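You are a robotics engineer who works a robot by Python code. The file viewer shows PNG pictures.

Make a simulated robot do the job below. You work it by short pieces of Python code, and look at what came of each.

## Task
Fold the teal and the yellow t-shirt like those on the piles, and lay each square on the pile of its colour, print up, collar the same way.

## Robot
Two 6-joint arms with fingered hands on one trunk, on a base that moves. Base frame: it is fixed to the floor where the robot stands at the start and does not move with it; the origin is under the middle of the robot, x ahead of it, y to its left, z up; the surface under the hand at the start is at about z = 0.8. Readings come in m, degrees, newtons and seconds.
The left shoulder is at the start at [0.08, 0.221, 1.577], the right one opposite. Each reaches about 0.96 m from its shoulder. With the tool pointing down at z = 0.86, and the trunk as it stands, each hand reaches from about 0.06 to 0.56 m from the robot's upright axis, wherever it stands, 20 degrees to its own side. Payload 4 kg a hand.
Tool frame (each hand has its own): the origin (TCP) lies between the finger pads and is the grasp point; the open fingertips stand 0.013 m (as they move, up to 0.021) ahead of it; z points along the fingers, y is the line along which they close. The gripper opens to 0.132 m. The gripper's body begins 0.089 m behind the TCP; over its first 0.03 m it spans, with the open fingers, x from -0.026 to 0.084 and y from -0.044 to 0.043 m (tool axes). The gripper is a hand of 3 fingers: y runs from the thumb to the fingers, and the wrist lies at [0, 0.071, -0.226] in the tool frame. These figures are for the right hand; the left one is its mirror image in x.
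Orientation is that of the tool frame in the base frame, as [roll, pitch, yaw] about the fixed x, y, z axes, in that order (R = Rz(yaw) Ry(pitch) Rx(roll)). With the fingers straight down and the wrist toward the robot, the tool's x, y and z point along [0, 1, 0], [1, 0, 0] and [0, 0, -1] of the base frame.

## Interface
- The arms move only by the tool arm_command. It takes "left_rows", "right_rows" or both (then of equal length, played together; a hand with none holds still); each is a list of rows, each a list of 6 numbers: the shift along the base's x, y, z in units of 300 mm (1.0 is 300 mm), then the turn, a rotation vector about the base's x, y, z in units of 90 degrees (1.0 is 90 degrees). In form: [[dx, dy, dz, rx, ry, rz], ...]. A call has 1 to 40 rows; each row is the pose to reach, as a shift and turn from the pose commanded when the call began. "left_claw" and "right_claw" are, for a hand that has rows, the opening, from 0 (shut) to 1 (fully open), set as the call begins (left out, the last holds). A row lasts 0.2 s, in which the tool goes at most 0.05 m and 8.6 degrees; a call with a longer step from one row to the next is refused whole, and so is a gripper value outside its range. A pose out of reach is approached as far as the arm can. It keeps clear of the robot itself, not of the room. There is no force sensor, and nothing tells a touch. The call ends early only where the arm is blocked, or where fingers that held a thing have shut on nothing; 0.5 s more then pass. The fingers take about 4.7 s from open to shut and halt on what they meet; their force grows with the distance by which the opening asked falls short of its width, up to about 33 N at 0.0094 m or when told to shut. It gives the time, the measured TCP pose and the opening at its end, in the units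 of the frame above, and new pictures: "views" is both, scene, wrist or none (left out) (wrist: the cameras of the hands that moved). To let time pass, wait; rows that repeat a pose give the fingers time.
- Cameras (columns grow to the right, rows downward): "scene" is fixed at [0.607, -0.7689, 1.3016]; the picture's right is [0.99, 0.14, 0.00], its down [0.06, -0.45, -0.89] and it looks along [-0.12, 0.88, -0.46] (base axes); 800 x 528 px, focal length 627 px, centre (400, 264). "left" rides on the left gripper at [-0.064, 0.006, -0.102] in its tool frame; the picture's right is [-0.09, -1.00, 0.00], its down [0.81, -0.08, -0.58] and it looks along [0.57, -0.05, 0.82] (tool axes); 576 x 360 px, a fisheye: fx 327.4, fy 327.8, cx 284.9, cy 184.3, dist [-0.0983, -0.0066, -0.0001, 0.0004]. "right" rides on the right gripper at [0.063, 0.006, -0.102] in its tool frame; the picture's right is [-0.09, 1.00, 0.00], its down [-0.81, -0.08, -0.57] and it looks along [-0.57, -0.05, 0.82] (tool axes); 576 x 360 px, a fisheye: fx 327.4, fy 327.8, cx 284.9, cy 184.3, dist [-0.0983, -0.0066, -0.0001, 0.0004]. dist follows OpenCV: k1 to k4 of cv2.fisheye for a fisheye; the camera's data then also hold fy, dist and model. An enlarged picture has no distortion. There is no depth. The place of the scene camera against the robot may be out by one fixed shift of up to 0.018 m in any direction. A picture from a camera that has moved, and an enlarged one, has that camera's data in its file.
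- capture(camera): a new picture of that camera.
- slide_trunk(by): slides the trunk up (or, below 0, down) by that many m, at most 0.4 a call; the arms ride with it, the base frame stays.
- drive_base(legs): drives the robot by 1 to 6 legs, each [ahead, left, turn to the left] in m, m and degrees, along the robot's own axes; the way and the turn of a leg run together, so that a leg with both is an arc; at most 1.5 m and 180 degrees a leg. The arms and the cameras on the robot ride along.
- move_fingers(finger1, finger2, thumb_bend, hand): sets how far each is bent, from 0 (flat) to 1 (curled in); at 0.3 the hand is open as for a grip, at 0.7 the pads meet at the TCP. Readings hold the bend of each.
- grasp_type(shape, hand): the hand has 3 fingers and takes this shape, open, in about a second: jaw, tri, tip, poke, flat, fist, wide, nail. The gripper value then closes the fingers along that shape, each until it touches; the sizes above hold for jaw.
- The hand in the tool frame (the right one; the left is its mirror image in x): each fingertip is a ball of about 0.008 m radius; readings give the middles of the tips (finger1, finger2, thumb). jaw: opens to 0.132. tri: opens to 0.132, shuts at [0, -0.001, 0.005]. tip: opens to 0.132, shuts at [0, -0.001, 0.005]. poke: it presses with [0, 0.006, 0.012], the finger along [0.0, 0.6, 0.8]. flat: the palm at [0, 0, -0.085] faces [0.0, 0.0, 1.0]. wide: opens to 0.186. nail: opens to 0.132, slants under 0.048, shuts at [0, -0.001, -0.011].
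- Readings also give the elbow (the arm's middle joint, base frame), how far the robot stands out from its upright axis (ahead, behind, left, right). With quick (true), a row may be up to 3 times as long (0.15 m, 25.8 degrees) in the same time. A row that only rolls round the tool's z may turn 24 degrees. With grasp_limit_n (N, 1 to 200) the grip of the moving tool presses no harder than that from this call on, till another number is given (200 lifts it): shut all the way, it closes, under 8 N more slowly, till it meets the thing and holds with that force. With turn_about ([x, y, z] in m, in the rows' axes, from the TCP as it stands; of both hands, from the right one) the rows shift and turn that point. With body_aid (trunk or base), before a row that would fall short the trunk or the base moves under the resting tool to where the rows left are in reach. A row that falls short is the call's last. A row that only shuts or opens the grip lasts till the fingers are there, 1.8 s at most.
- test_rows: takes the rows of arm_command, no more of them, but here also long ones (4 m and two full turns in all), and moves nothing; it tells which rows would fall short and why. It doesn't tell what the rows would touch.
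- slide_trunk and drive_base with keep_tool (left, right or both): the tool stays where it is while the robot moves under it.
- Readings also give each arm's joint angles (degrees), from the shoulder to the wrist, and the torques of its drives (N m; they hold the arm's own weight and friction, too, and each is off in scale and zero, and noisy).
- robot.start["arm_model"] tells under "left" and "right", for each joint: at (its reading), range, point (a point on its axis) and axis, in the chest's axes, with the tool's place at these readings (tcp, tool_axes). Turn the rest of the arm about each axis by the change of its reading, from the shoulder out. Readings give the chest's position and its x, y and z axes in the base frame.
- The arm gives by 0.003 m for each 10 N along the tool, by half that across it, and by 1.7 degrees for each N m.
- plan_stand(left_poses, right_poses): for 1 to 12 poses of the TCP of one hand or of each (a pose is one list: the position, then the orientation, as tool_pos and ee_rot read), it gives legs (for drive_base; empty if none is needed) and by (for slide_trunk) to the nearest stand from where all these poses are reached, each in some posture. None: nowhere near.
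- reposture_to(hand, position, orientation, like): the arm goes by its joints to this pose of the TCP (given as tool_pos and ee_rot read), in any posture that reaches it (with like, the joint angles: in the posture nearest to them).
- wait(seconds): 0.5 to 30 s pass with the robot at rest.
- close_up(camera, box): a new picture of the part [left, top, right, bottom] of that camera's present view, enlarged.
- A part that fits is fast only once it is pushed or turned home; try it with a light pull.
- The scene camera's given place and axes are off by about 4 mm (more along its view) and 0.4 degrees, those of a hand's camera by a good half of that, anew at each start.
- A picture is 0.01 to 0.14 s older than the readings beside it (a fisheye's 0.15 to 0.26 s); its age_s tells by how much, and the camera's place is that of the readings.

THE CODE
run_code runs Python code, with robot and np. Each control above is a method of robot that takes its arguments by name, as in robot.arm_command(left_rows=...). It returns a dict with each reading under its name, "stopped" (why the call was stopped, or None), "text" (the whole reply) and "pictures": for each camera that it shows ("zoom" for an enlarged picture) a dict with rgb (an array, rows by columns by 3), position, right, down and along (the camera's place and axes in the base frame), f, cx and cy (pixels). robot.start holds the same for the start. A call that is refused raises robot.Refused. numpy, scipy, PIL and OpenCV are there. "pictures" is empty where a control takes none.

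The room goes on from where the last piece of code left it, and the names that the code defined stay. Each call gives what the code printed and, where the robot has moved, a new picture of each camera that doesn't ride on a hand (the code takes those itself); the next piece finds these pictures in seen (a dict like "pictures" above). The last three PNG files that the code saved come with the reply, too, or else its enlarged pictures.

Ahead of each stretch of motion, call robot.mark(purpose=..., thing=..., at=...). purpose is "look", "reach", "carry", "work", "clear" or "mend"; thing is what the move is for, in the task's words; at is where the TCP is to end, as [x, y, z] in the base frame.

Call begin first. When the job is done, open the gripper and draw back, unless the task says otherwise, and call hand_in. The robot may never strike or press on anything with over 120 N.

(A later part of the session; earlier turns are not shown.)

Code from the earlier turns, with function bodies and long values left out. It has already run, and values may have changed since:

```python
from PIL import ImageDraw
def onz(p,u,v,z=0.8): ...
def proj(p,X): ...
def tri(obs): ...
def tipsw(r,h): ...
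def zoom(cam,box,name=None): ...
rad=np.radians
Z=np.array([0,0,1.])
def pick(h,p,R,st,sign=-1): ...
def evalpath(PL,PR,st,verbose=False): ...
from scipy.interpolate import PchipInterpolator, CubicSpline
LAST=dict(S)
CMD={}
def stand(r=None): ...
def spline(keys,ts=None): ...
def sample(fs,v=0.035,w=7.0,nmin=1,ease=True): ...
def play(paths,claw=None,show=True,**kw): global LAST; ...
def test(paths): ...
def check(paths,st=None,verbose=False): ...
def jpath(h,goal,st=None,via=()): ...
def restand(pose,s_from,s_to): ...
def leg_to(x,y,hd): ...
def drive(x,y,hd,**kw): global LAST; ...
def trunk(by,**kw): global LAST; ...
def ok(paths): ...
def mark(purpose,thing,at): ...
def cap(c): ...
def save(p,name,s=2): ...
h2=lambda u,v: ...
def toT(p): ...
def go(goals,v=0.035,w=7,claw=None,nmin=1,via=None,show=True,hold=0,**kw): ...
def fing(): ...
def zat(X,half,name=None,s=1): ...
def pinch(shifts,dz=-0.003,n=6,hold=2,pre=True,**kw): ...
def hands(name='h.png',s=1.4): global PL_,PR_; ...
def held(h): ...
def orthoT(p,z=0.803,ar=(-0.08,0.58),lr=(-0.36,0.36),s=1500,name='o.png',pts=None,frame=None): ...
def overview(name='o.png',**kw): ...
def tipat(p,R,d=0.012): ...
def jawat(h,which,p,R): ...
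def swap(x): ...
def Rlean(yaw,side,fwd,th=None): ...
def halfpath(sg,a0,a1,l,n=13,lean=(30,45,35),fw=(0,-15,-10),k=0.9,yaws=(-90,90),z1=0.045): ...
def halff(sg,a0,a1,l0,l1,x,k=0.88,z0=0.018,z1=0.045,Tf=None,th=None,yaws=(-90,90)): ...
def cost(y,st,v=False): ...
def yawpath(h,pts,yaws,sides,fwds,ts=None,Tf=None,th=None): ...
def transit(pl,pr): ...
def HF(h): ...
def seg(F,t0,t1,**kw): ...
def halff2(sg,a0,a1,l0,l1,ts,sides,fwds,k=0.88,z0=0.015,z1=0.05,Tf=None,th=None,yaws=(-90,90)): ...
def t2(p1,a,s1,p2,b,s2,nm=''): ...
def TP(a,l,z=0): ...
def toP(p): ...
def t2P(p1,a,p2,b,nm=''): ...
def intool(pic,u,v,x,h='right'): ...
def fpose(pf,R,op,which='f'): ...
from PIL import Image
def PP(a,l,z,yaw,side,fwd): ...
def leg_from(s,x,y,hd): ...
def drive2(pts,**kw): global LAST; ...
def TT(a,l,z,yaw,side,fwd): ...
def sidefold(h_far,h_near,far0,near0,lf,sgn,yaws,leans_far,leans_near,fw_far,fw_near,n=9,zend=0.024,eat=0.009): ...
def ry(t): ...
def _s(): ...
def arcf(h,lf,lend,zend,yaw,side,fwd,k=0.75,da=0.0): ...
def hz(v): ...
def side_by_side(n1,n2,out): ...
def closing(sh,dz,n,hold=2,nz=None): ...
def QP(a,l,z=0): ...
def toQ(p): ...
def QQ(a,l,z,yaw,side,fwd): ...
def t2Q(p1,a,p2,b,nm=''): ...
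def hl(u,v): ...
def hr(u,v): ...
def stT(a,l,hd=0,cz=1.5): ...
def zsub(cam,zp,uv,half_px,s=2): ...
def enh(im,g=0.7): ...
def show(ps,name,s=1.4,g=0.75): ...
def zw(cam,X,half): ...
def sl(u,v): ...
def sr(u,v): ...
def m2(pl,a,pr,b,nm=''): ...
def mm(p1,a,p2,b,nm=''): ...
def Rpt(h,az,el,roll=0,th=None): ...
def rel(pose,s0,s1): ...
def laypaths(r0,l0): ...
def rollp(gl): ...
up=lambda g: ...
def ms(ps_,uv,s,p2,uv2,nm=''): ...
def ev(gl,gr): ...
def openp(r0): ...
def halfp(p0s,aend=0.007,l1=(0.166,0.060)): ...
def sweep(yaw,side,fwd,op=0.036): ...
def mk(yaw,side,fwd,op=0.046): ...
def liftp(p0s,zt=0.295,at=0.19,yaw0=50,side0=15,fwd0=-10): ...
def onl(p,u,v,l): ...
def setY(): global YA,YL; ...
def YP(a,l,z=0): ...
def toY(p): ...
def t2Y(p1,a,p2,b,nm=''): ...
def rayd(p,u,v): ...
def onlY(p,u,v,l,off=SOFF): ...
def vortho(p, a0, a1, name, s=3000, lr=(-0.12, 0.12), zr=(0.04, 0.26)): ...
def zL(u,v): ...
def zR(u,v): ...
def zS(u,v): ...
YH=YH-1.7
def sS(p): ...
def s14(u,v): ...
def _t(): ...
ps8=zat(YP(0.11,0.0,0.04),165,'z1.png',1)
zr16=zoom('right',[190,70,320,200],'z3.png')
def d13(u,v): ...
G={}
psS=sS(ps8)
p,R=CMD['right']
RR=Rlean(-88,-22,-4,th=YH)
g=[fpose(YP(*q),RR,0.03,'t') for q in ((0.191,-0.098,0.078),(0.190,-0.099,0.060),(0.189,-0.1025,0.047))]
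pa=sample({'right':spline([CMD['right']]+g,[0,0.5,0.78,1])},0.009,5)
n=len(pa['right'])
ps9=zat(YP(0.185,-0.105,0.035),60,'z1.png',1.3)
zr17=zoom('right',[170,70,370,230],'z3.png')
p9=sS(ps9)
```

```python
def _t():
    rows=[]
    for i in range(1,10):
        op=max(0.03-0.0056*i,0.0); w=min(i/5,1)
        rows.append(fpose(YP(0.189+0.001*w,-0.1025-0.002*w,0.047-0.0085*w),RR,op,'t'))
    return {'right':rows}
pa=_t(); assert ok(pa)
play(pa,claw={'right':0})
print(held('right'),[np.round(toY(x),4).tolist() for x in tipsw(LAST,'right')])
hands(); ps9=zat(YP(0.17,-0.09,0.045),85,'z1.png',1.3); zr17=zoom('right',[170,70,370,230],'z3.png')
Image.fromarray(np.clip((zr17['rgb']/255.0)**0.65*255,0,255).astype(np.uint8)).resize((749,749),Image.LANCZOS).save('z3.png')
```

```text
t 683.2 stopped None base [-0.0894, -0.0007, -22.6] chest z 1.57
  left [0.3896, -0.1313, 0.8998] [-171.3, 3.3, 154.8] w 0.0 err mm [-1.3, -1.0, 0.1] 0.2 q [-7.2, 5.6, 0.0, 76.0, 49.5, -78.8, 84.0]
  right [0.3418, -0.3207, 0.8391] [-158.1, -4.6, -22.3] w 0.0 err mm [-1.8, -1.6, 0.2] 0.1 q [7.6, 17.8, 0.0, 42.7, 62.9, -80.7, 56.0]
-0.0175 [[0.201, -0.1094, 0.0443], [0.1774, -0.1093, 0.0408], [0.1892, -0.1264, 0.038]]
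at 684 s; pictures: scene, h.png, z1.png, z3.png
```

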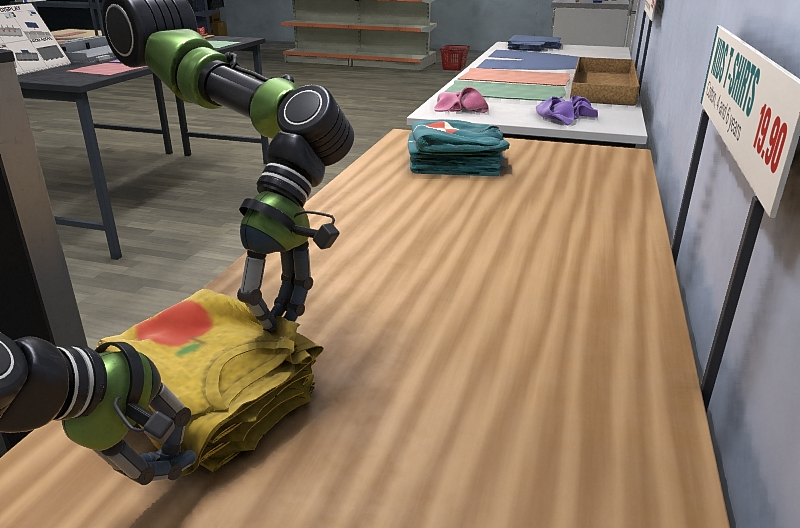

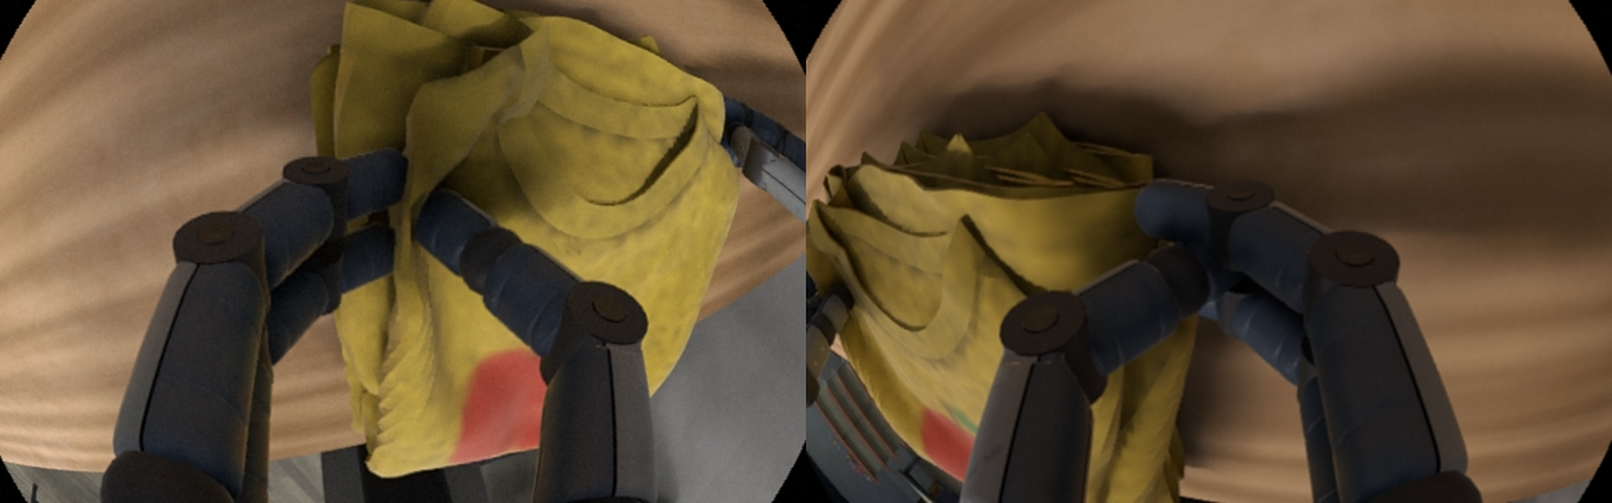

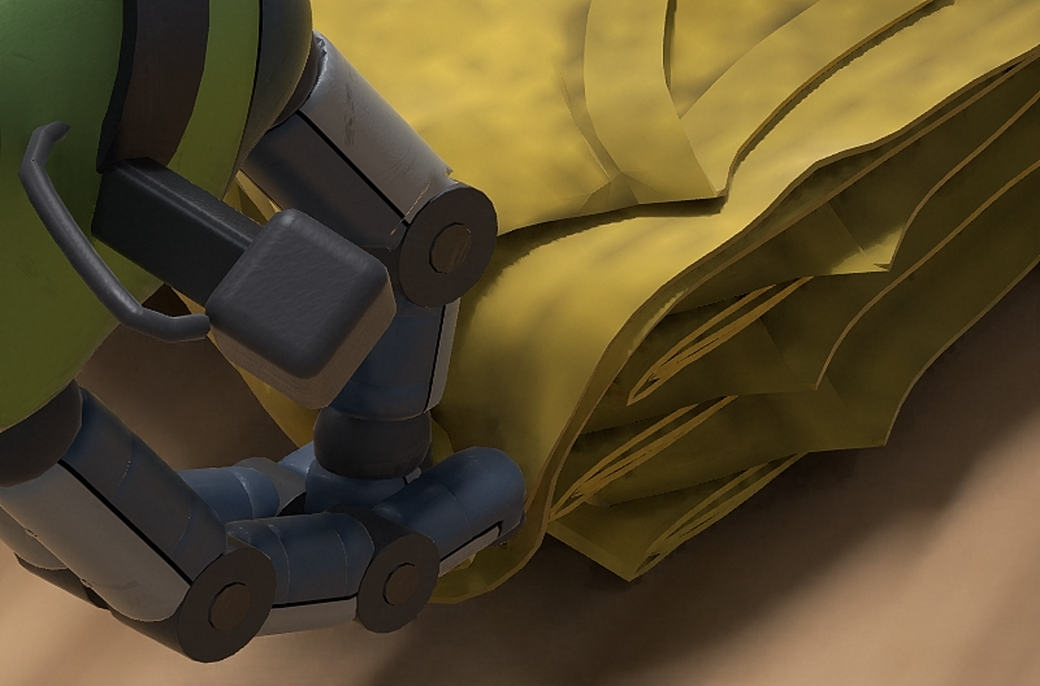

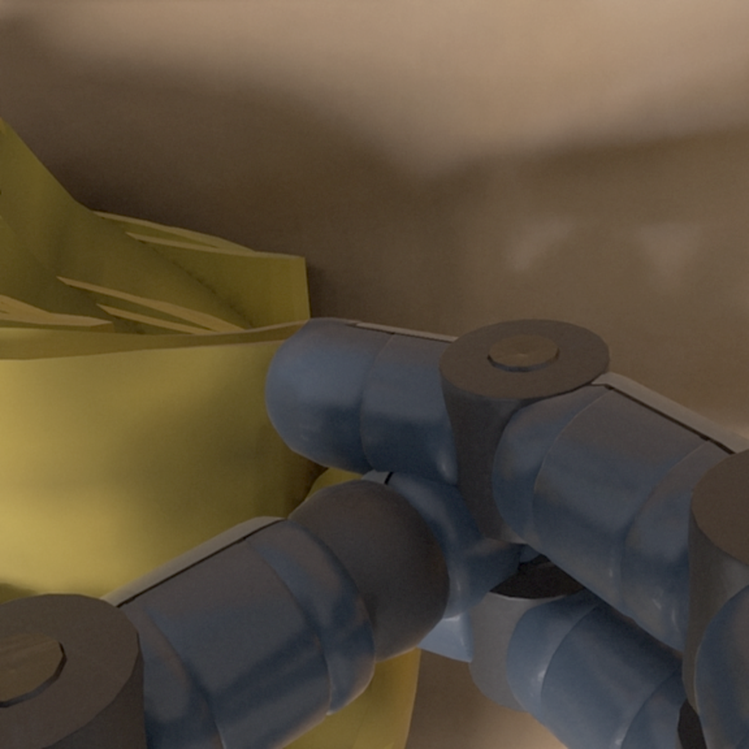

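```python
def Rside(lean,tilt):
    z=YL*np.sin(rad(lean))-Z*np.cos(rad(lean)); y=YA.copy()
    y2=y*np.cos(rad(tilt))+z*np.sin(rad(tilt)); z2=z*np.cos(rad(tilt))-y*np.sin(rad(tilt))
    return np.column_stack([np.cross(y2,z2),y2,z2])
def _t():
    for lean,tilt in ((55,15),(55,5),(55,0),(45,10),(45,0),(40,5),(50,-8)):
        R=Rside(lean,tilt); g=fpose(YP(0.219,-0.108,0.035),R,0.032)
        e=(YP(0.197,-0.05,0.088),Rside(25,0))
        print((lean,tilt),np.array(evalpath([CMD['left']],[g],stand())).tolist(),[np.round(toY(g[0]+R@x),3).tolist() for x in ([-0.012,0.024,0.005],[0.012,0.024,0.005],[0,-0.025,0.004])])
    for lean,tilt in ((25,0),(25,-10),(15,-10),(35,-10)):
        print('end',(lean,tilt),np.array(evalpath([CMD['left']],[(YP(0.197,-0.05,0.088),Rside(lean,tilt))],stand())).tolist())
    for yaw in (-20,-40):
        for sd in (-45,-55):
            R=Rlean(yaw,sd,0,th=YH); g=fpose(YP(0.219,-0.108,0.035),R,0.032); print('yaw',yaw,sd,np.array(evalpath([CMD['left']],[g],stand())).tolist())
_t()
```

```text
(55, 15) [-99, -1, 999] [[0.219, -0.115, 0.025], [0.219, -0.101, 0.045], [0.172, -0.119, 0.043]]
(55, 5) [-99, -1, 999] [[0.219, -0.115, 0.025], [0.219, -0.101, 0.045], [0.17, -0.112, 0.038]]
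(55, 0) [-99, -1, 999] [[0.219, -0.115, 0.025], [0.219, -0.101, 0.045], [0.17, -0.109, 0.036]]
(45, 10) [-99, -1, 999] [[0.219, -0.116, 0.027], [0.219, -0.1, 0.043], [0.171, -0.115, 0.042]]
(45, 0) [-99, -1, 999] [[0.219, -0.116, 0.027], [0.219, -0.1, 0.043], [0.17, -0.109, 0.036]]
(40, 5) [-99, -1, 999] [[0.219, -0.117, 0.027], [0.219, -0.099, 0.043], [0.17, -0.111, 0.039]]
(50, -8) [-99, -1, 999] [[0.219, -0.116, 0.026], [0.219, -0.1, 0.044], [0.17, -0.104, 0.031]]
end (25, 0) [22.6, 0.056, 0.0]
end (25, -10) [28.6, 0.051, 0.0]
end (15, -10) [28.6, 0.031, 0.0]
end (35, -10) [28.6, 0.064, 0.0]
yaw -20 -45 [-99, -1, 999]
yaw -20 -55 [-99, -1, 999]
yaw -40 -45 [-99, -1, 999]
yaw -40 -55 [-99, -1, 999]
at 684 s; pictures: none, as the robot has not moved
```

```python
def _t():
    st=stand()
    for cz in (1.52,1.49,1.46,1.43):
        s_=(*st[:3],cz); out=[]
        for lean,tilt in ((55,15),(50,10),(45,10),(50,0)):
            R=Rside(lean,tilt); g=fpose(YP(0.221,-0.108,0.035),R,0.032)
            out.append(np.array(evalpath([CMD['left']],[g],s_)).tolist()[:2])
        e=[np.array(evalpath([CMD['left']],[(YP(0.197,-0.05,0.088),Rside(*o))],s_)).tolist()[:2] for o in ((25,0),(25,-10),(20,-15))]
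        print(cz,out,e,np.array(evalpath([CMD['left']],[CMD['right']],s_)).tolist()[:2])
    for cz in (1.49,1.46):
        g=fpose(YP(0.221,-0.108,0.035),Rside(50,10),0.032); evalpath([CMD['left']],[g],(*st[:3],cz),True)
_t()
```

```text
1.52 [[-99, -1], [-99, -1], [-99, -1], [-99, -1]] [[20.5, 0.056], [20.5, 0.051], [20.5, 0.039]] [20.5, 0.134]
1.49 [[-99, -1], [-99, -1], [-99, -1], [-99, -1]] [[15.8, 0.056], [15.8, 0.051], [15.8, 0.039]] [15.8, 0.134]
1.46 [[-99, -1], [-99, -1], [-99, -1], [11.3, 0.133]] [[11.3, 0.056], [11.3, 0.051], [11.3, 0.039]] [11.3, 0.134]
1.43 [[-99, -1], [1.5, 0.135], [6.8, 0.135], [6.8, 0.133]] [[6.8, 0.056], [6.8, 0.051], [6.8, 0.039]] [6.8, 0.134]
0 right unreachable
0 right unreachable
at 684 s; pictures: none, as the robot has not moved
```

```python
print(np.round(robot.start['arm_model']['right']['range'],0).tolist())
def _t():
    st=stand()
    for yaw in (-130,-145,-160,-175):
        for sd,fw in ((-25,0),(-35,0),(-45,0),(-35,-10),(-35,10)):
            R=Rlean(yaw,sd,fw,th=YH); g=fpose(YP(0.217,-0.103,0.035),R,0.03,'t')
            s=pick('right',*g,st)
            print((yaw,sd,fw),None if s is None else np.round(s[0]).tolist(),[np.round(toY(g[0]+R@x),3).tolist() for x in ([-0.012,0.023,0.005],[0.012,0.023,0.005],[0.084,0.006,-0.10])])
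_t()
```

```text
[[-107.0, 107.0], [-66.0, 124.0], [0.0, 0.0], [2.0, 147.0], [-164.0, 164.0], [-115.0, 115.0], [-172.0, 172.0]]
(-130, -25, 0) [8.0, 15.0, 45.0, 40.0, -52.0, 89.0] [[0.178, -0.128, 0.022], [0.196, -0.142, 0.016], [0.262, -0.217, 0.097]]
(-130, -35, 0) [12.0, 25.0, 20.0, 58.0, -51.0, 69.0] [[0.178, -0.126, 0.018], [0.196, -0.138, 0.009], [0.262, -0.226, 0.076]]
(-130, -45, 0) None [[0.178, -0.122, 0.014], [0.196, -0.133, 0.003], [0.262, -0.231, 0.054]]
(-130, -35, -10) [12.0, 18.0, 31.0, 66.0, -47.0, 62.0] [[0.18, -0.124, 0.012], [0.199, -0.137, 0.006], [0.248, -0.228, 0.082]]
(-130, -35, 10) None [[0.177, -0.128, 0.024], [0.194, -0.139, 0.013], [0.274, -0.223, 0.067]]
(-145, -25, 0) [6.0, 10.0, 54.0, 33.0, -52.0, 111.0] [[0.172, -0.118, 0.027], [0.185, -0.136, 0.019], [0.241, -0.225, 0.093]]
(-145, -35, 0) [10.0, 15.0, 40.0, 48.0, -52.0, 97.0] [[0.172, -0.116, 0.024], [0.185, -0.133, 0.013], [0.241, -0.233, 0.071]]
(-145, -45, 0) None [[0.172, -0.114, 0.022], [0.185, -0.128, 0.008], [0.241, -0.237, 0.048]]
(-145, -35, -10) [10.0, 10.0, 43.0, 58.0, -45.0, 87.0] [[0.173, -0.114, 0.017], [0.188, -0.131, 0.008], [0.228, -0.234, 0.073]]
(-145, -35, 10) [10.0, 23.0, 29.0, 43.0, -58.0, 101.0] [[0.171, -0.119, 0.032], [0.184, -0.134, 0.018], [0.253, -0.232, 0.066]]
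(-160, -25, 0) [3.0, 6.0, 60.0, 26.0, -52.0, 133.0] [[0.169, -0.107, 0.032], [0.177, -0.127, 0.023], [0.218, -0.228, 0.092]]
(-160, -35, 0) [8.0, 10.0, 50.0, 41.0, -53.0, 120.0] [[0.169, -0.106, 0.031], [0.177, -0.125, 0.018], [0.218, -0.236, 0.069]]
(-160, -45, 0) [12.0, 17.0, 33.0, 56.0, -54.0, 105.0] [[0.169, -0.106, 0.031], [0.177, -0.122, 0.015], [0.218, -0.24, 0.045]]
(-160, -35, -10) [8.0, 6.0, 52.0, 50.0, -43.0, 111.0] [[0.17, -0.104, 0.024], [0.179, -0.123, 0.012], [0.205, -0.235, 0.068]]
(-160, -35, 10) [8.0, 16.0, 44.0, 36.0, -61.0, 125.0] [[0.169, -0.109, 0.039], [0.176, -0.127, 0.025], [0.23, -0.235, 0.068]]
(-175, -25, 0) [-0.0, 4.0, 64.0, 19.0, -54.0, 156.0] [[0.169, -0.095, 0.037], [0.171, -0.117, 0.027], [0.194, -0.225, 0.093]]
(-175, -35, 0) [5.0, 7.0, 57.0, 33.0, -54.0, 143.0] [[0.169, -0.096, 0.039], [0.171, -0.116, 0.025], [0.194, -0.233, 0.071]]
(-175, -45, 0) [10.0, 11.0, 46.0, 47.0, -56.0, 131.0] [[0.169, -0.097, 0.04], [0.171, -0.114, 0.023], [0.194, -0.238, 0.048]]
(-175, -35, -10) [5.0, 2.0, 59.0, 40.0, -43.0, 137.0] [[0.17, -0.094, 0.031], [0.173, -0.113, 0.018], [0.182, -0.232, 0.066]]
(-175, -35, 10) [5.0, 13.0, 52.0, 30.0, -64.0, 147.0] [[0.17, -0.098, 0.046], [0.171, -0.118, 0.032], [0.207, -0.234, 0.073]]
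at 684 s; pictures: none, as the robot has not moved
```

```python
RR=Rlean(-160,-35,8,th=YH)
gr=fpose(YP(0.219,-0.103,0.035),RR,0.03,'t')
print(np.round(toY(gr[0]),3),[np.round(toY(gr[0]+RR@x),3).tolist() for x in ([-0.012,0.023,0.005],[0.012,0.023,0.005],[0,-0.024,0.004])])
p,R=CMD['right']; pre=gr[0]-RR[:,2]*0.02
f=yawpath('right',[p,p-YL*0.02+Z*0.008,YP(0.197,-0.148,0.056),pre],[-88,-95,-135,-160],[-22,-23,-30,-35],[-4,-3,3,8],ts=[0,0.25,0.65,1],th=YH)
pa=sample({'right':f},0.008,7); n=len(pa['right']); print(n,evalpath([CMD['left']]*n,pa['right'],stand())); assert ok(pa)
mark('mend','yellow t-shirt: the drooping right hem corner',gr[0])
play(pa,claw={'right':0.03})
print([np.round(toY(x),4).tolist() for x in tipsw(LAST,'right')])
hands(); ps9=zat(YP(0.17,-0.09,0.045),85,'z1.png',1.3); zr17=zoom('right',[150,40,400,290],'z3.png')
Image.fromarray(np.clip((zr17['rgb']/255.0)**0.65*255,0,255).astype(np.uint8)).resize((749,749),Image.LANCZOS).save('z3.png')
```

```text
[ 0.197 -0.113  0.036] [[0.171, -0.108, 0.038], [0.178, -0.126, 0.024], [0.219, -0.103, 0.035]]
15 (np.float64(28.6), np.float64(0.137), np.float64(7.8))
t 690.0 stopped None base [-0.0894, -0.0007, -22.6] chest z 1.57
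  left [0.3895, -0.1313, 0.8998] [-171.3, 3.3, 154.8] w 0.0 err mm [-1.4, -1.0, 0.1] 0.2 q [-7.2, 5.6, 0.0, 76.0, 49.5, -78.8, 84.0]
  right [0.3464, -0.3334, 0.8535] [-175.1, 35.7, -91.9] w 0.0312 err mm [-1.7, -1.4, 0.8] 0.2 q [9.5, 13.3, 0.0, 51.1, 64.2, -52.2, 128.4]
[[0.1801, -0.1396, 0.0405], [0.173, -0.1217, 0.0554], [0.2206, -0.1173, 0.0519]]
at 690 s; pictures: scene, h.png, z1.png, z3.png
```

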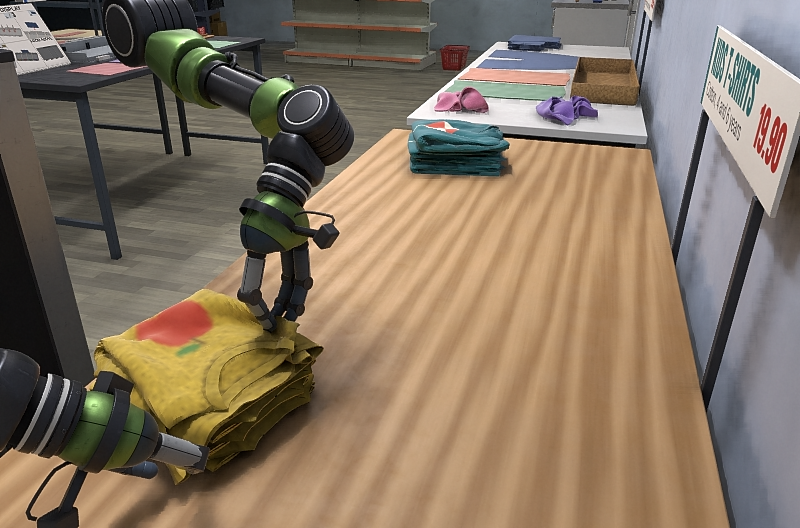

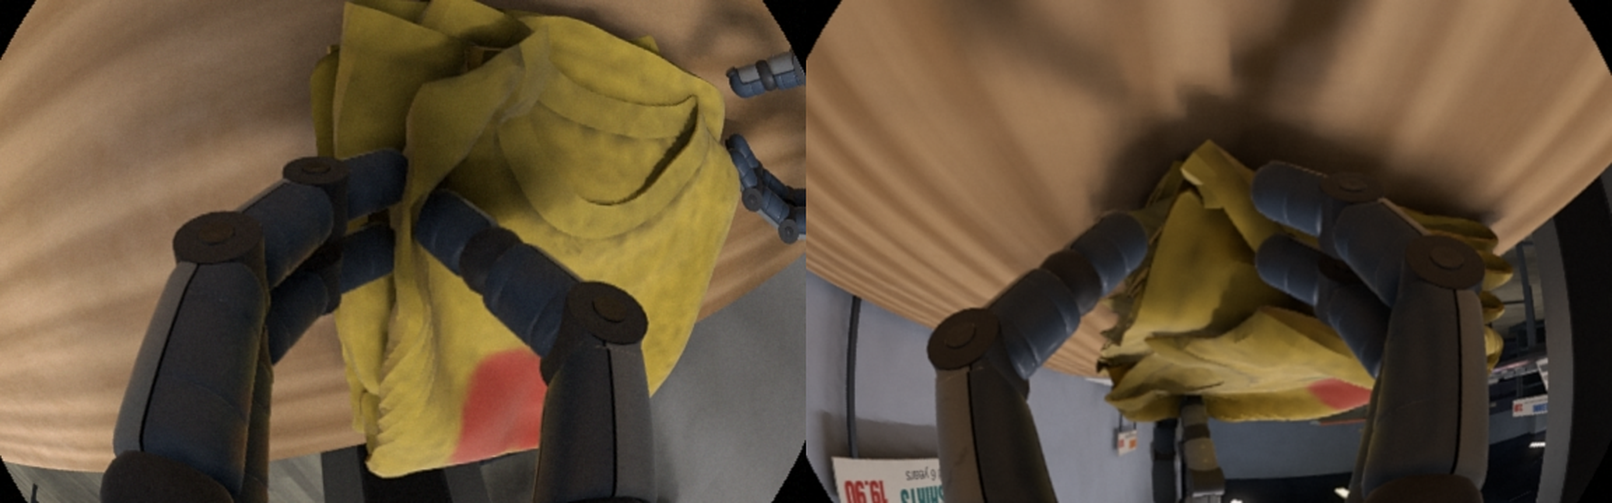

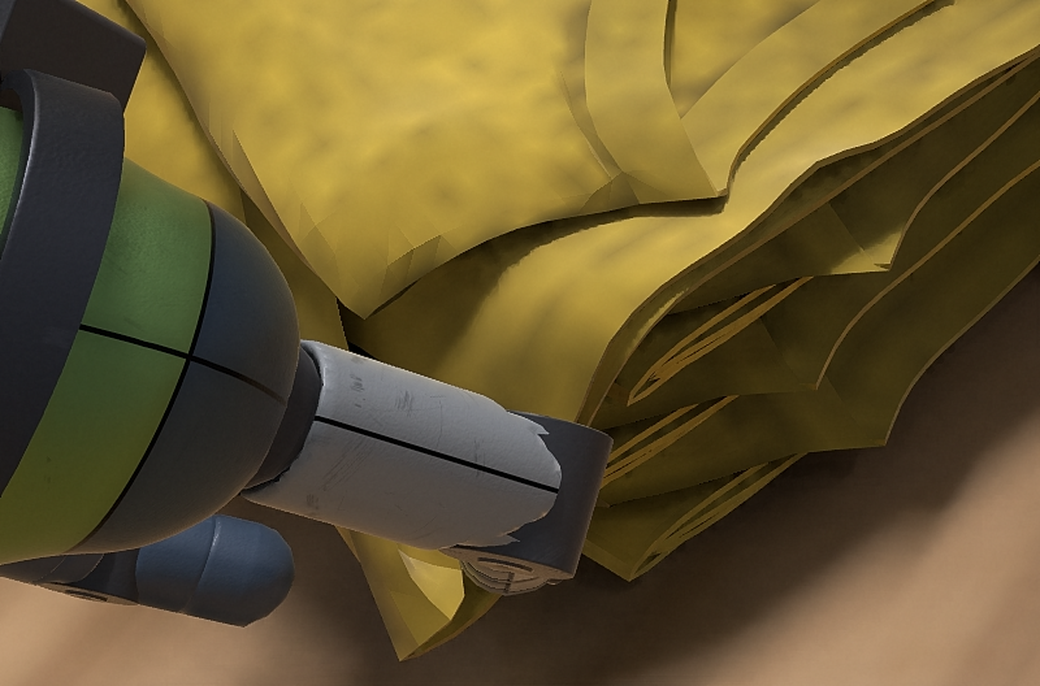

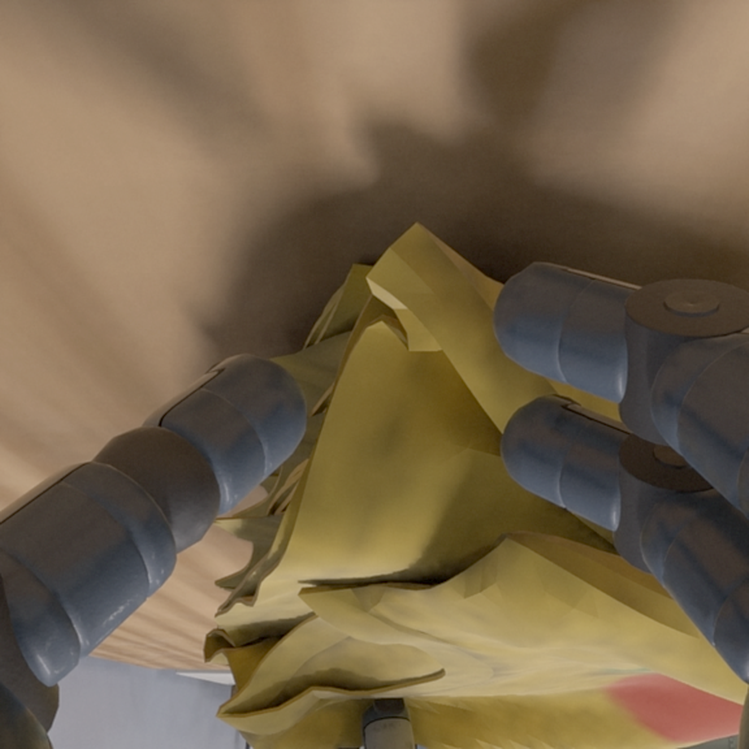

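```python
p9=sS(ps9)
for nm,s_,r_ in (('tip',(402,660),(416,222)),('curl corner',(464,600),(367,278)),('shoulder corner',(362,318),(510,535)),('R neck',(725,197),(300,592)),('pile bottom corner',(632,580),(357,265))):
    X,e=tri([(p9,*d13(*s_)),(zr17,*d13(*r_))]); print(nm,np.round(toY(X),4),e)
print(np.round(toY(zr17['position']),3))
I=Image.open('z3.png').convert('RGB'); d=ImageDraw.Draw(I)
gr=fpose(YP(0.216,-0.104,0.027),RR,0.03,'t')
for x,c in (([-0.012,0.023,0.005],'red'),([0.012,0.023,0.005],'red'),([0,-0.024,0.004],'cyan'),([0,0,0.005],'white')):
    X=gr[0]+RR@x; u,v=proj(zr17,X)*1.3; d.ellipse([u-8,v-8,u+8,v+8],outline=c,width=2); print(np.round(toY(X),3))
I.save('z4.png')
```

```text
tip [ 0.2    -0.1364  0.0296] [0.0007 0.0007]
curl corner [ 0.2043 -0.1258  0.0346] [0.0004 0.0004]
shoulder corner [ 0.1759 -0.1135  0.0709] [0.0022 0.0022]
R neck [ 0.204  -0.06    0.0725] [0.0002 0.0002]
pile bottom corner [ 0.2009 -0.0906  0.0095] [0.0016 0.0016]
[ 0.225 -0.235  0.098]
[ 0.168 -0.109  0.03 ]
[ 0.175 -0.127  0.016]
[ 0.216 -0.104  0.027]
[ 0.193 -0.111  0.024]
at 690 s; pictures: z4.png
```

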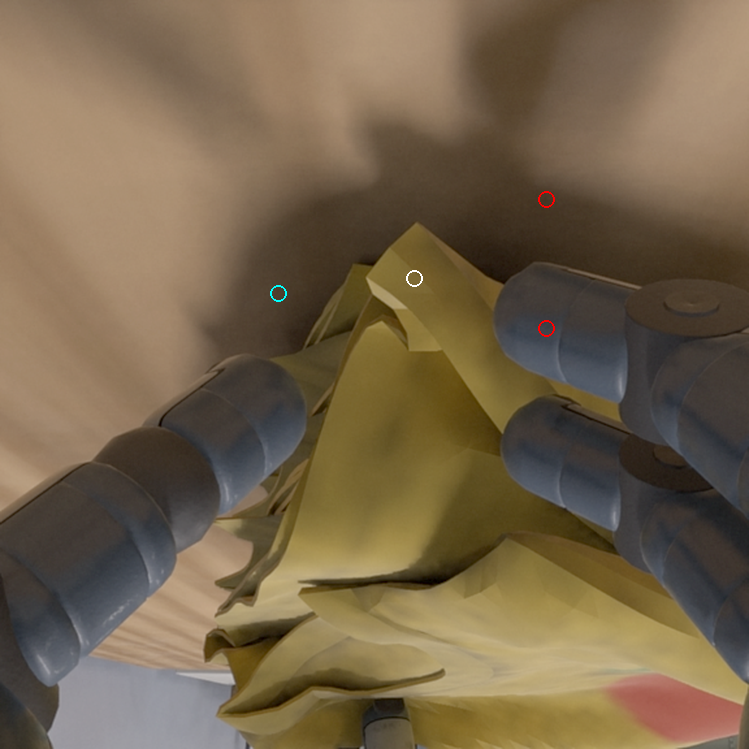

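```python
gr=fpose(YP(0.217,-0.105,0.033),RR,0.03,'t')
go({'right':gr},v=0.008,show=False)
print([np.round(toY(x),4).tolist() for x in tipsw(LAST,'right')])
za=zoom('right',[150,40,400,290],'z2.png')
closing({'right':RR[:,1]*0.003},0.0,6,hold=2)
print(held('right'),[np.round(toY(x),4).tolist() for x in tipsw(LAST,'right')])
hands(); ps9=zat(YP(0.17,-0.09,0.045),85,'z1.png',1.3); zr17=zoom('right',[150,40,400,290],'z3.png')
Image.fromarray(np.clip((np.hstack([za['rgb'],zr17['rgb']])/255.0)**0.65*255,0,255).astype(np.uint8)).save('z3.png')
```

```text
[[0.1753, -0.1298, 0.0221], [0.1682, -0.112, 0.037], [0.2158, -0.1075, 0.0335]]
t 695.4 stopped None base [-0.0894, -0.0007, -22.6] chest z 1.57
  left [0.3896, -0.1313, 0.8998] [-171.3, 3.3, 154.8] w 0.0 err mm [-1.3, -1.0, 0.1] 0.2 q [-7.2, 5.6, 0.0, 76.0, 49.5, -78.8, 84.0]
  right [0.3432, -0.3225, 0.8347] [-175.1, 35.7, -91.9] w 0.0 err mm [-1.4, -1.3, 0.4] 0.2 q [8.4, 14.2, 0.0, 46.1, 67.5, -49.7, 123.9]
-0.0164 [[0.2036, -0.1247, 0.0282], [0.1955, -0.1063, 0.0416], [0.1841, -0.1217, 0.037]]
at 695 s; pictures: scene, h.png, z1.png, z3.png
```

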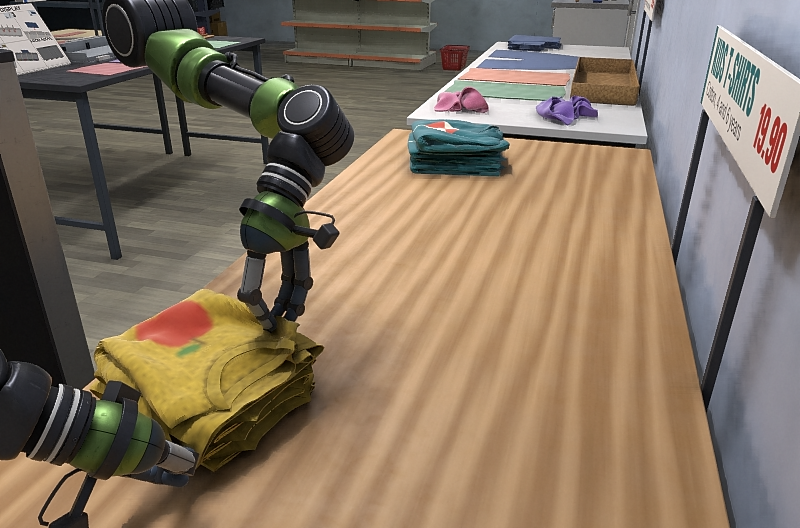

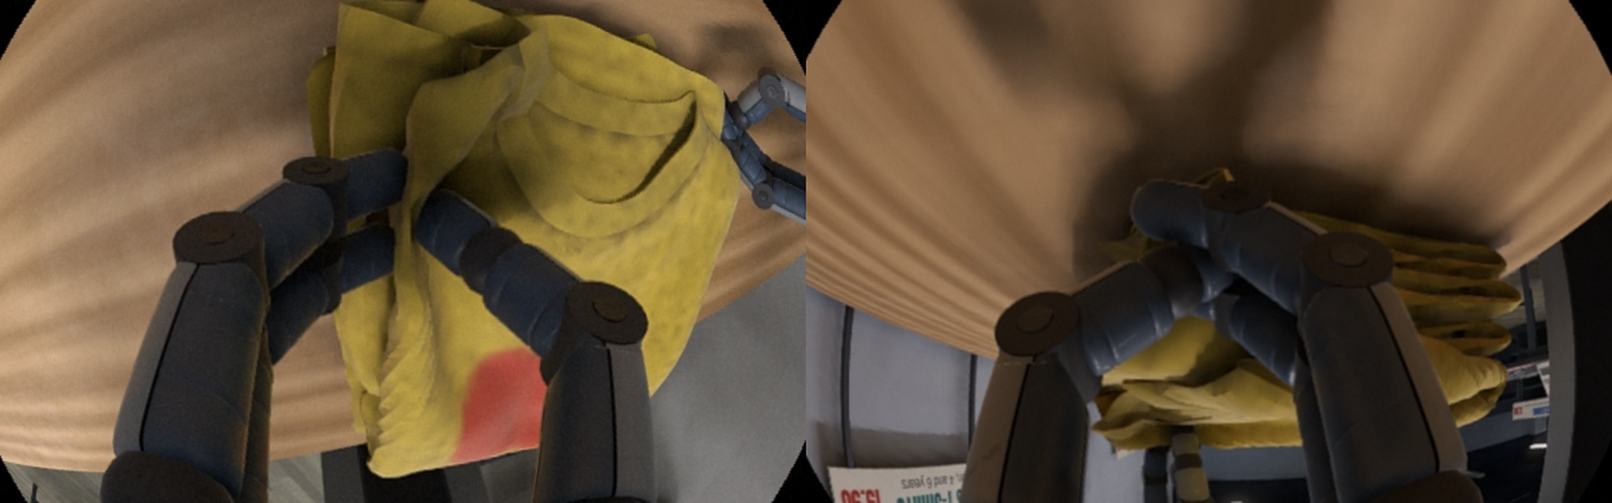

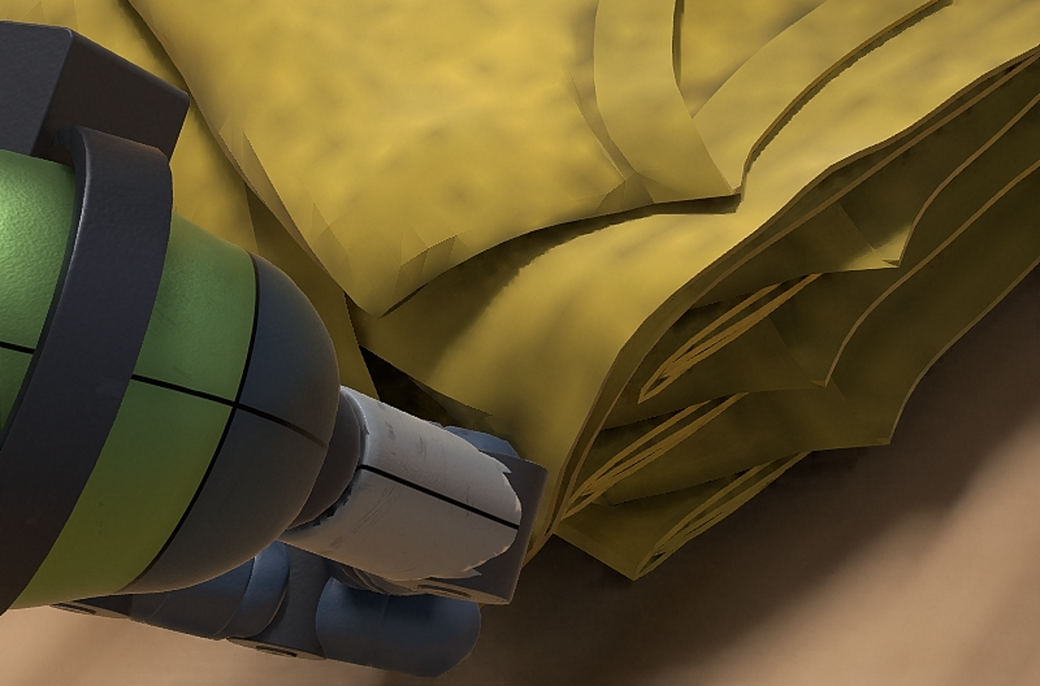

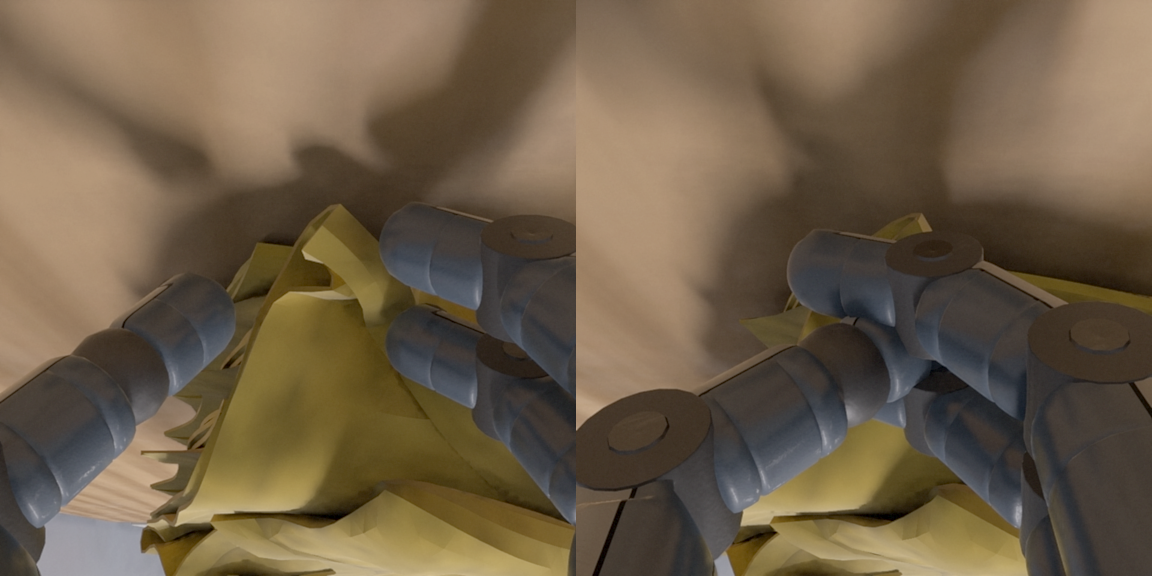

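```python
RS=Rlean(-145,-15.5,-22,th=YH)
pre=fpose(YP(0.168,-0.152,0.0125),RS,0.05); fin=fpose(YP(0.186,-0.116,0.0105),RS,0.05)
for g in (pre,fin): print(np.round(toY(g[0]),3),[np.round(toY(g[0]+RS@x),3).tolist() for x in ([-0.012,0.033,0.005],[0.012,0.033,0.005],[0,-0.034,0.004],[0.084,0.006,-0.10])],evalpath([CMD['left']],[g],stand()))
p,R=CMD['right']
f=yawpath('right',[p,p-YL*0.02+Z*0.01,(pre[0]+Z*0.014-YL*0.008+YA*0.003),pre[0]],[-160,-158,-149,-145],[-35,-32,-20,-15.5],[8,3,-16,-22],ts=[0,0.28,0.75,1],th=YH)
pa=sample({'right':f},0.007,4,nmin=10); n=len(pa['right']); print(n,evalpath([CMD['left']]*n,pa['right'],stand())); assert ok(pa)
play(pa,claw={'right':0.05})
print([np.round(toY(x),4).tolist() for x in tipsw(LAST,'right')])
hands(); ps9=zat(YP(0.17,-0.09,0.045),85,'z1.png',1.3); zr17=zoom('right',[150,40,400,290],'z3.png')
Image.fromarray(np.clip((zr17['rgb']/255.0)**0.65*255,0,255).astype(np.uint8)).resize((749,749),Image.LANCZOS).save('z3.png')
```

```text
[ 0.19  -0.136  0.032] [[0.161, -0.142, 0.013], [0.175, -0.162, 0.012], [0.217, -0.118, 0.044], [0.197, -0.234, 0.118]] (np.float64(19.5), np.float64(0.156), 0)
[ 0.208 -0.1    0.03 ] [[0.179, -0.106, 0.011], [0.193, -0.126, 0.01], [0.235, -0.082, 0.042], [0.215, -0.198, 0.116]] (np.float64(15.7), np.float64(0.125), 0)
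14 (np.float64(19.5), np.float64(0.139), np.float64(4.3))
t 698.6 stopped None base [-0.0894, -0.0007, -22.6] chest z 1.57
  left [0.3896, -0.1312, 0.8998] [-171.3, 3.3, 154.8] w 0.0 err mm [-1.3, -0.9, 0.1] 0.2 q [-7.2, 5.7, 0.0, 75.8, 49.5, -78.8, 84.0]
  right [0.3331, -0.3409, 0.8323] [-153.1, 0.2, -78.6] w 0.0498 err mm [-1.8, -1.5, 0.4] 0.3 q [4.2, -3.0, 0.0, 65.6, 88.7, -34.7, 74.6]
[[0.1738, -0.1648, 0.0123], [0.1612, -0.1429, 0.0134], [0.2151, -0.1202, 0.0439]]
at 699 s; pictures: scene, h.png, z1.png, z3.png
```

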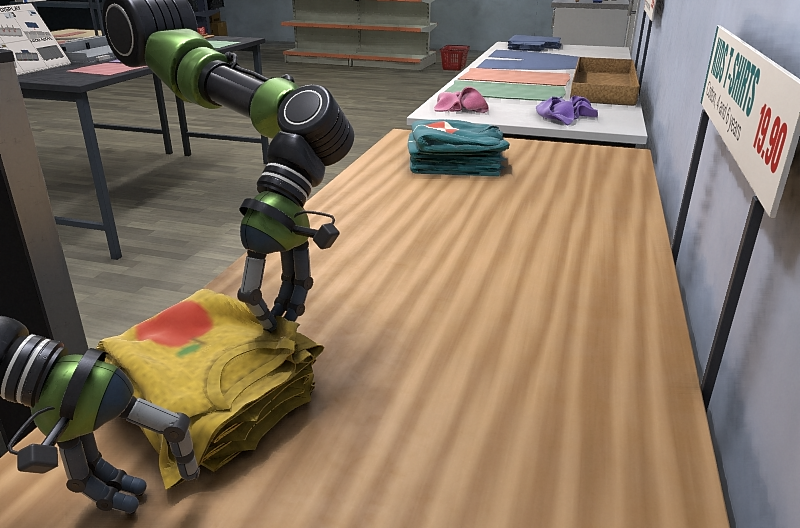

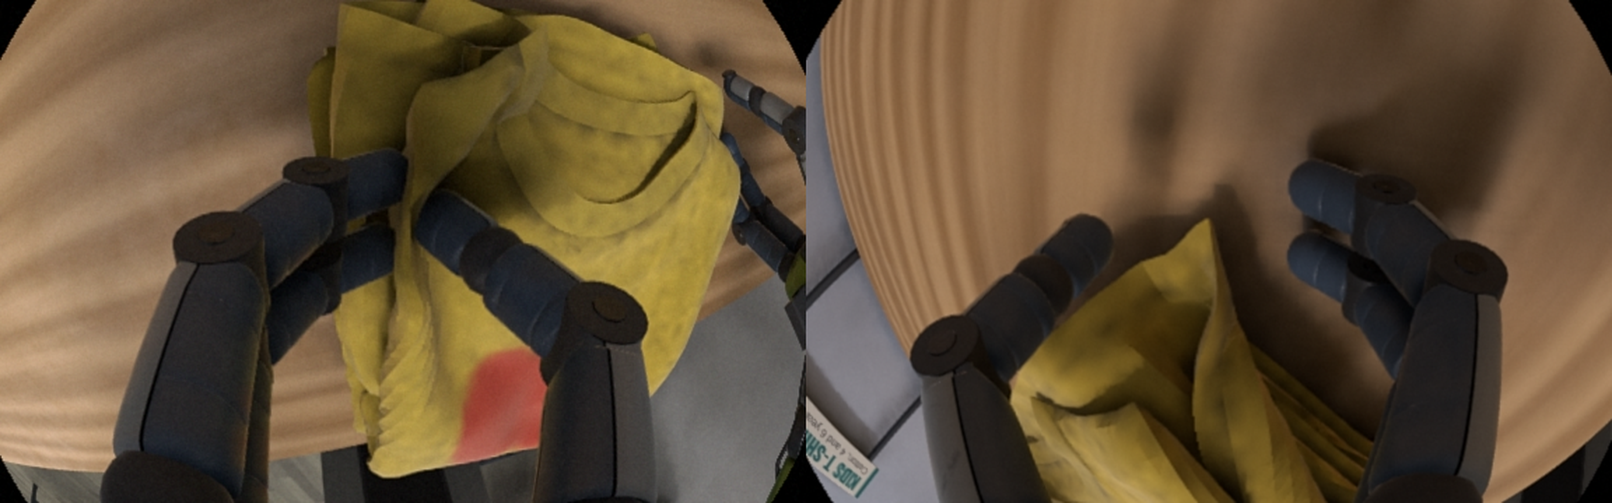

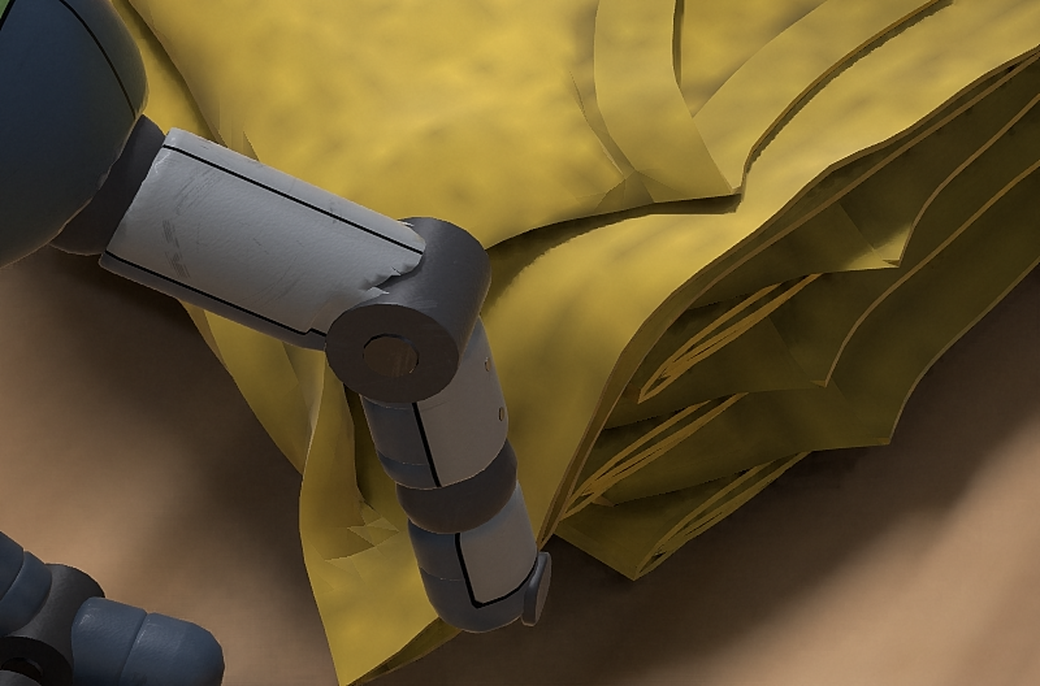

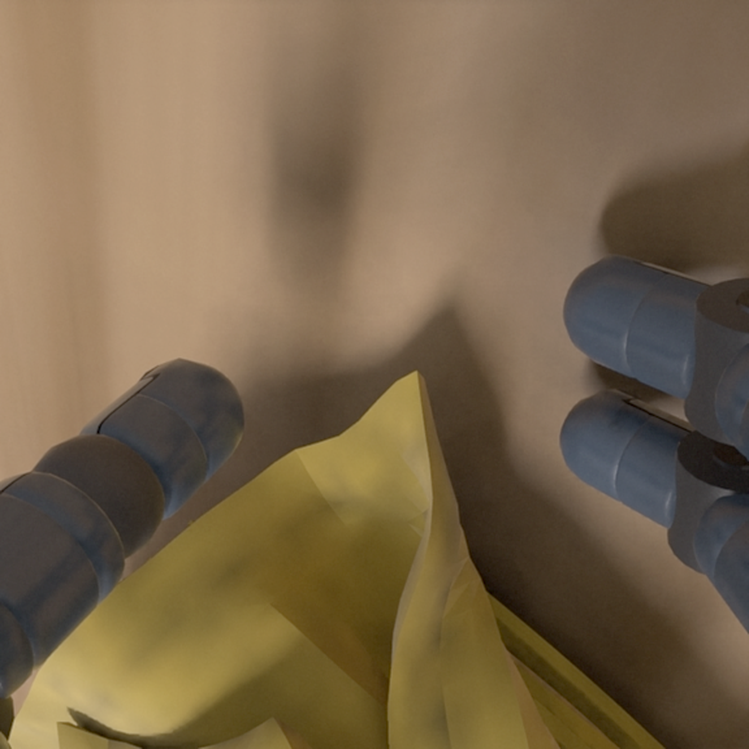

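```python
ps10=zat(YP(0.185,-0.125,0.025),60,'z1.png',1.3); p10=sS(ps10); p9=sS(ps9)
for nm,s_,r_ in (('tip',(342,690),(416,372)),('edge',(302,500),(432,500)),('edge2',(322,365),(392,650))):
    X,e=tri([(p9,*d13(*s_)),(zr17,*d13(*r_))]); print(nm,np.round(toY(X),4),e)
print(np.round(toY(zr17['position']),3))
for z in (0.81,0.82,0.83): print(z,np.round(toY(onz(zr17,*d13(416,372),z)),3),np.round(toY(onz(p9,*d13(342,690),z)),3))
print('shadow tip',np.round(toY(onz(zr17,*d13(452,295),0.8)),3))
print('predicted tips',[np.round(proj(p10,x)*1.3,0).tolist() for x in tipsw(LAST,'right')])
```

```text
tip [ 0.1912 -0.1407  0.0252] [0.003 0.003]
edge [ 0.176  -0.1339  0.0451] [0.0031 0.0031]
edge2 [ 0.1667 -0.1182  0.0578] [0.0031 0.0031]
[ 0.183 -0.22   0.12 ]
0.81 [ 0.192 -0.123  0.01 ] [ 0.18  -0.136  0.01 ]
0.82 [ 0.191 -0.132  0.02 ] [ 0.189 -0.141  0.02 ]
0.83 [ 0.19  -0.141  0.03 ] [ 0.198 -0.147  0.03 ]
shadow tip [ 0.195 -0.134  0.   ]
predicted tips [[138.0, 613.0], [220.0, 439.0], [645.0, 307.0]]
at 699 s; pictures: z1.png
```

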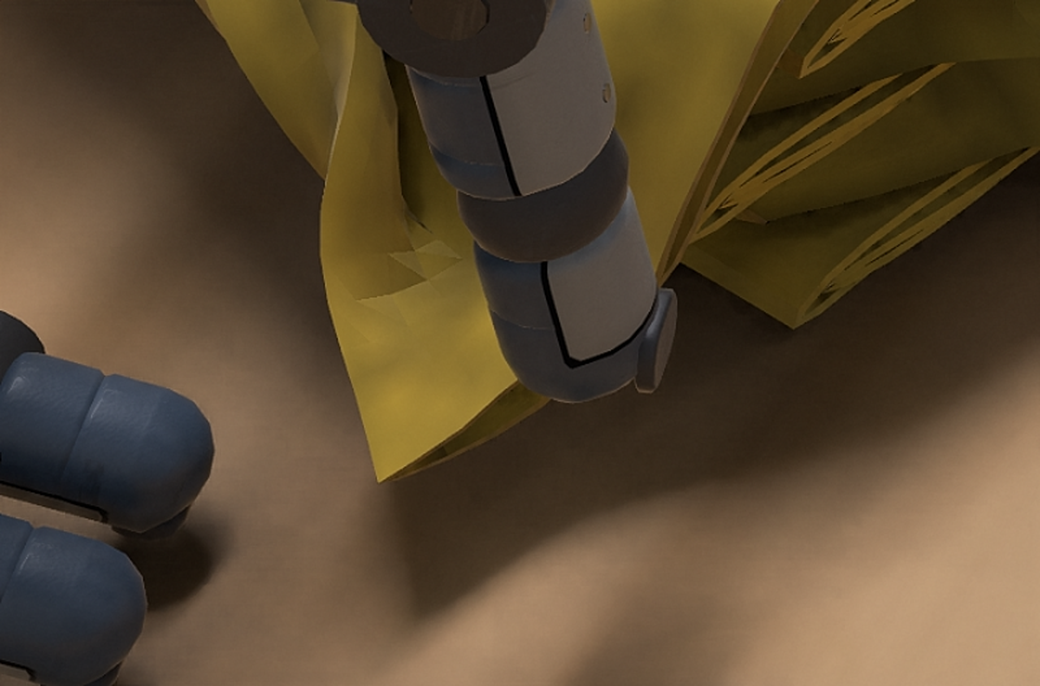

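```python
def _t():
    keys=[0,3,5,8,11,14]
    pts=np.array([(0.168,-0.152,0.0125),(0.180,-0.131,0.0095),(0.187,-0.118,0.0095),(0.188,-0.121,0.027),(0.188,-0.125,0.039),(0.188,-0.127,0.045)])
    ori=np.array([(-145,-15.5,-22),(-145,-15,-21),(-145,-15,-21),(-140,-21,-22),(-124,-31,-18),(-108,-37,-11)],float)
    fp=PchipInterpolator(keys,pts); fo=PchipInterpolator(keys,ori); rows=[]
    for i in range(1,15):
        q=fpose(YP(*fp(i)),Rlean(*fo(i),th=YH),0.05); rows.append(q)
        print(i,[np.round(toY(q[0]+q[1]@x),3).tolist() for x in ([-0.012,0.033,0.005],[0.012,0.033,0.005],[0,-0.034,0.004])])
    return {'right':rows}
pa=_t(); n=len(pa['right']); print(n,evalpath([CMD['left']]*n,pa['right'],stand())); assert ok(pa)
play(pa)
print([np.round(toY(x),4).tolist() for x in tipsw(LAST,'right')])
hands(); ps9=zat(YP(0.17,-0.10,0.045),85,'z1.png',1.3); zr17=zoom('right',[150,40,400,290],'z3.png')
Image.fromarray(np.clip((zr17['rgb']/255.0)**0.65*255,0,255).astype(np.uint8)).resize((749,749),Image.LANCZOS).save('z3.png')
```

```text
1 [[0.165, -0.135, 0.011], [0.179, -0.155, 0.011], [0.221, -0.111, 0.042]]
2 [[0.169, -0.128, 0.01], [0.183, -0.148, 0.01], [0.225, -0.104, 0.04]]
3 [[0.173, -0.121, 0.01], [0.187, -0.141, 0.009], [0.229, -0.097, 0.04]]
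4 [[0.177, -0.113, 0.01], [0.191, -0.133, 0.009], [0.233, -0.089, 0.04]]
5 [[0.18, -0.108, 0.01], [0.194, -0.128, 0.009], [0.236, -0.084, 0.04]]
6 [[0.181, -0.109, 0.013], [0.195, -0.128, 0.013], [0.236, -0.084, 0.044]]
7 [[0.181, -0.11, 0.021], [0.195, -0.129, 0.02], [0.234, -0.084, 0.053]]
8 [[0.18, -0.112, 0.027], [0.196, -0.13, 0.027], [0.232, -0.085, 0.062]]
9 [[0.18, -0.114, 0.032], [0.196, -0.131, 0.031], [0.229, -0.084, 0.068]]
10 [[0.179, -0.116, 0.036], [0.197, -0.131, 0.035], [0.224, -0.082, 0.074]]
11 [[0.178, -0.118, 0.039], [0.198, -0.132, 0.039], [0.219, -0.081, 0.079]]
12 [[0.177, -0.12, 0.042], [0.199, -0.131, 0.041], [0.214, -0.08, 0.083]]
13 [[0.177, -0.122, 0.044], [0.199, -0.131, 0.043], [0.209, -0.079, 0.086]]
14 [[0.177, -0.123, 0.045], [0.199, -0.131, 0.045], [0.204, -0.078, 0.088]]
14 (np.float64(16.7), np.float64(0.119), np.float64(10.2))
t 701.8 stopped None base [-0.0894, -0.0007, -22.6] chest z 1.57
  left [0.3898, -0.1315, 0.8997] [-171.3, 3.3, 154.8] w 0.0 err mm [-1.1, -1.2, -0.0] 0.2 q [-7.2, 5.6, 0.0, 76.0, 49.5, -78.8, 84.0]
  right [0.3496, -0.315, 0.8702] [-141.7, 1.1, -41.3] w 0.0498 err mm [-2.2, -2.0, 0.7] 0.4 q [12.5, 12.6, 0.0, 46.6, 83.0, -78.8, 61.5]
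[[0.1987, -0.134, 0.0449], [0.1754, -0.1265, 0.0464], [0.203, -0.0808, 0.0878]]
at 702 s; pictures: scene, h.png, z1.png, z3.png
```

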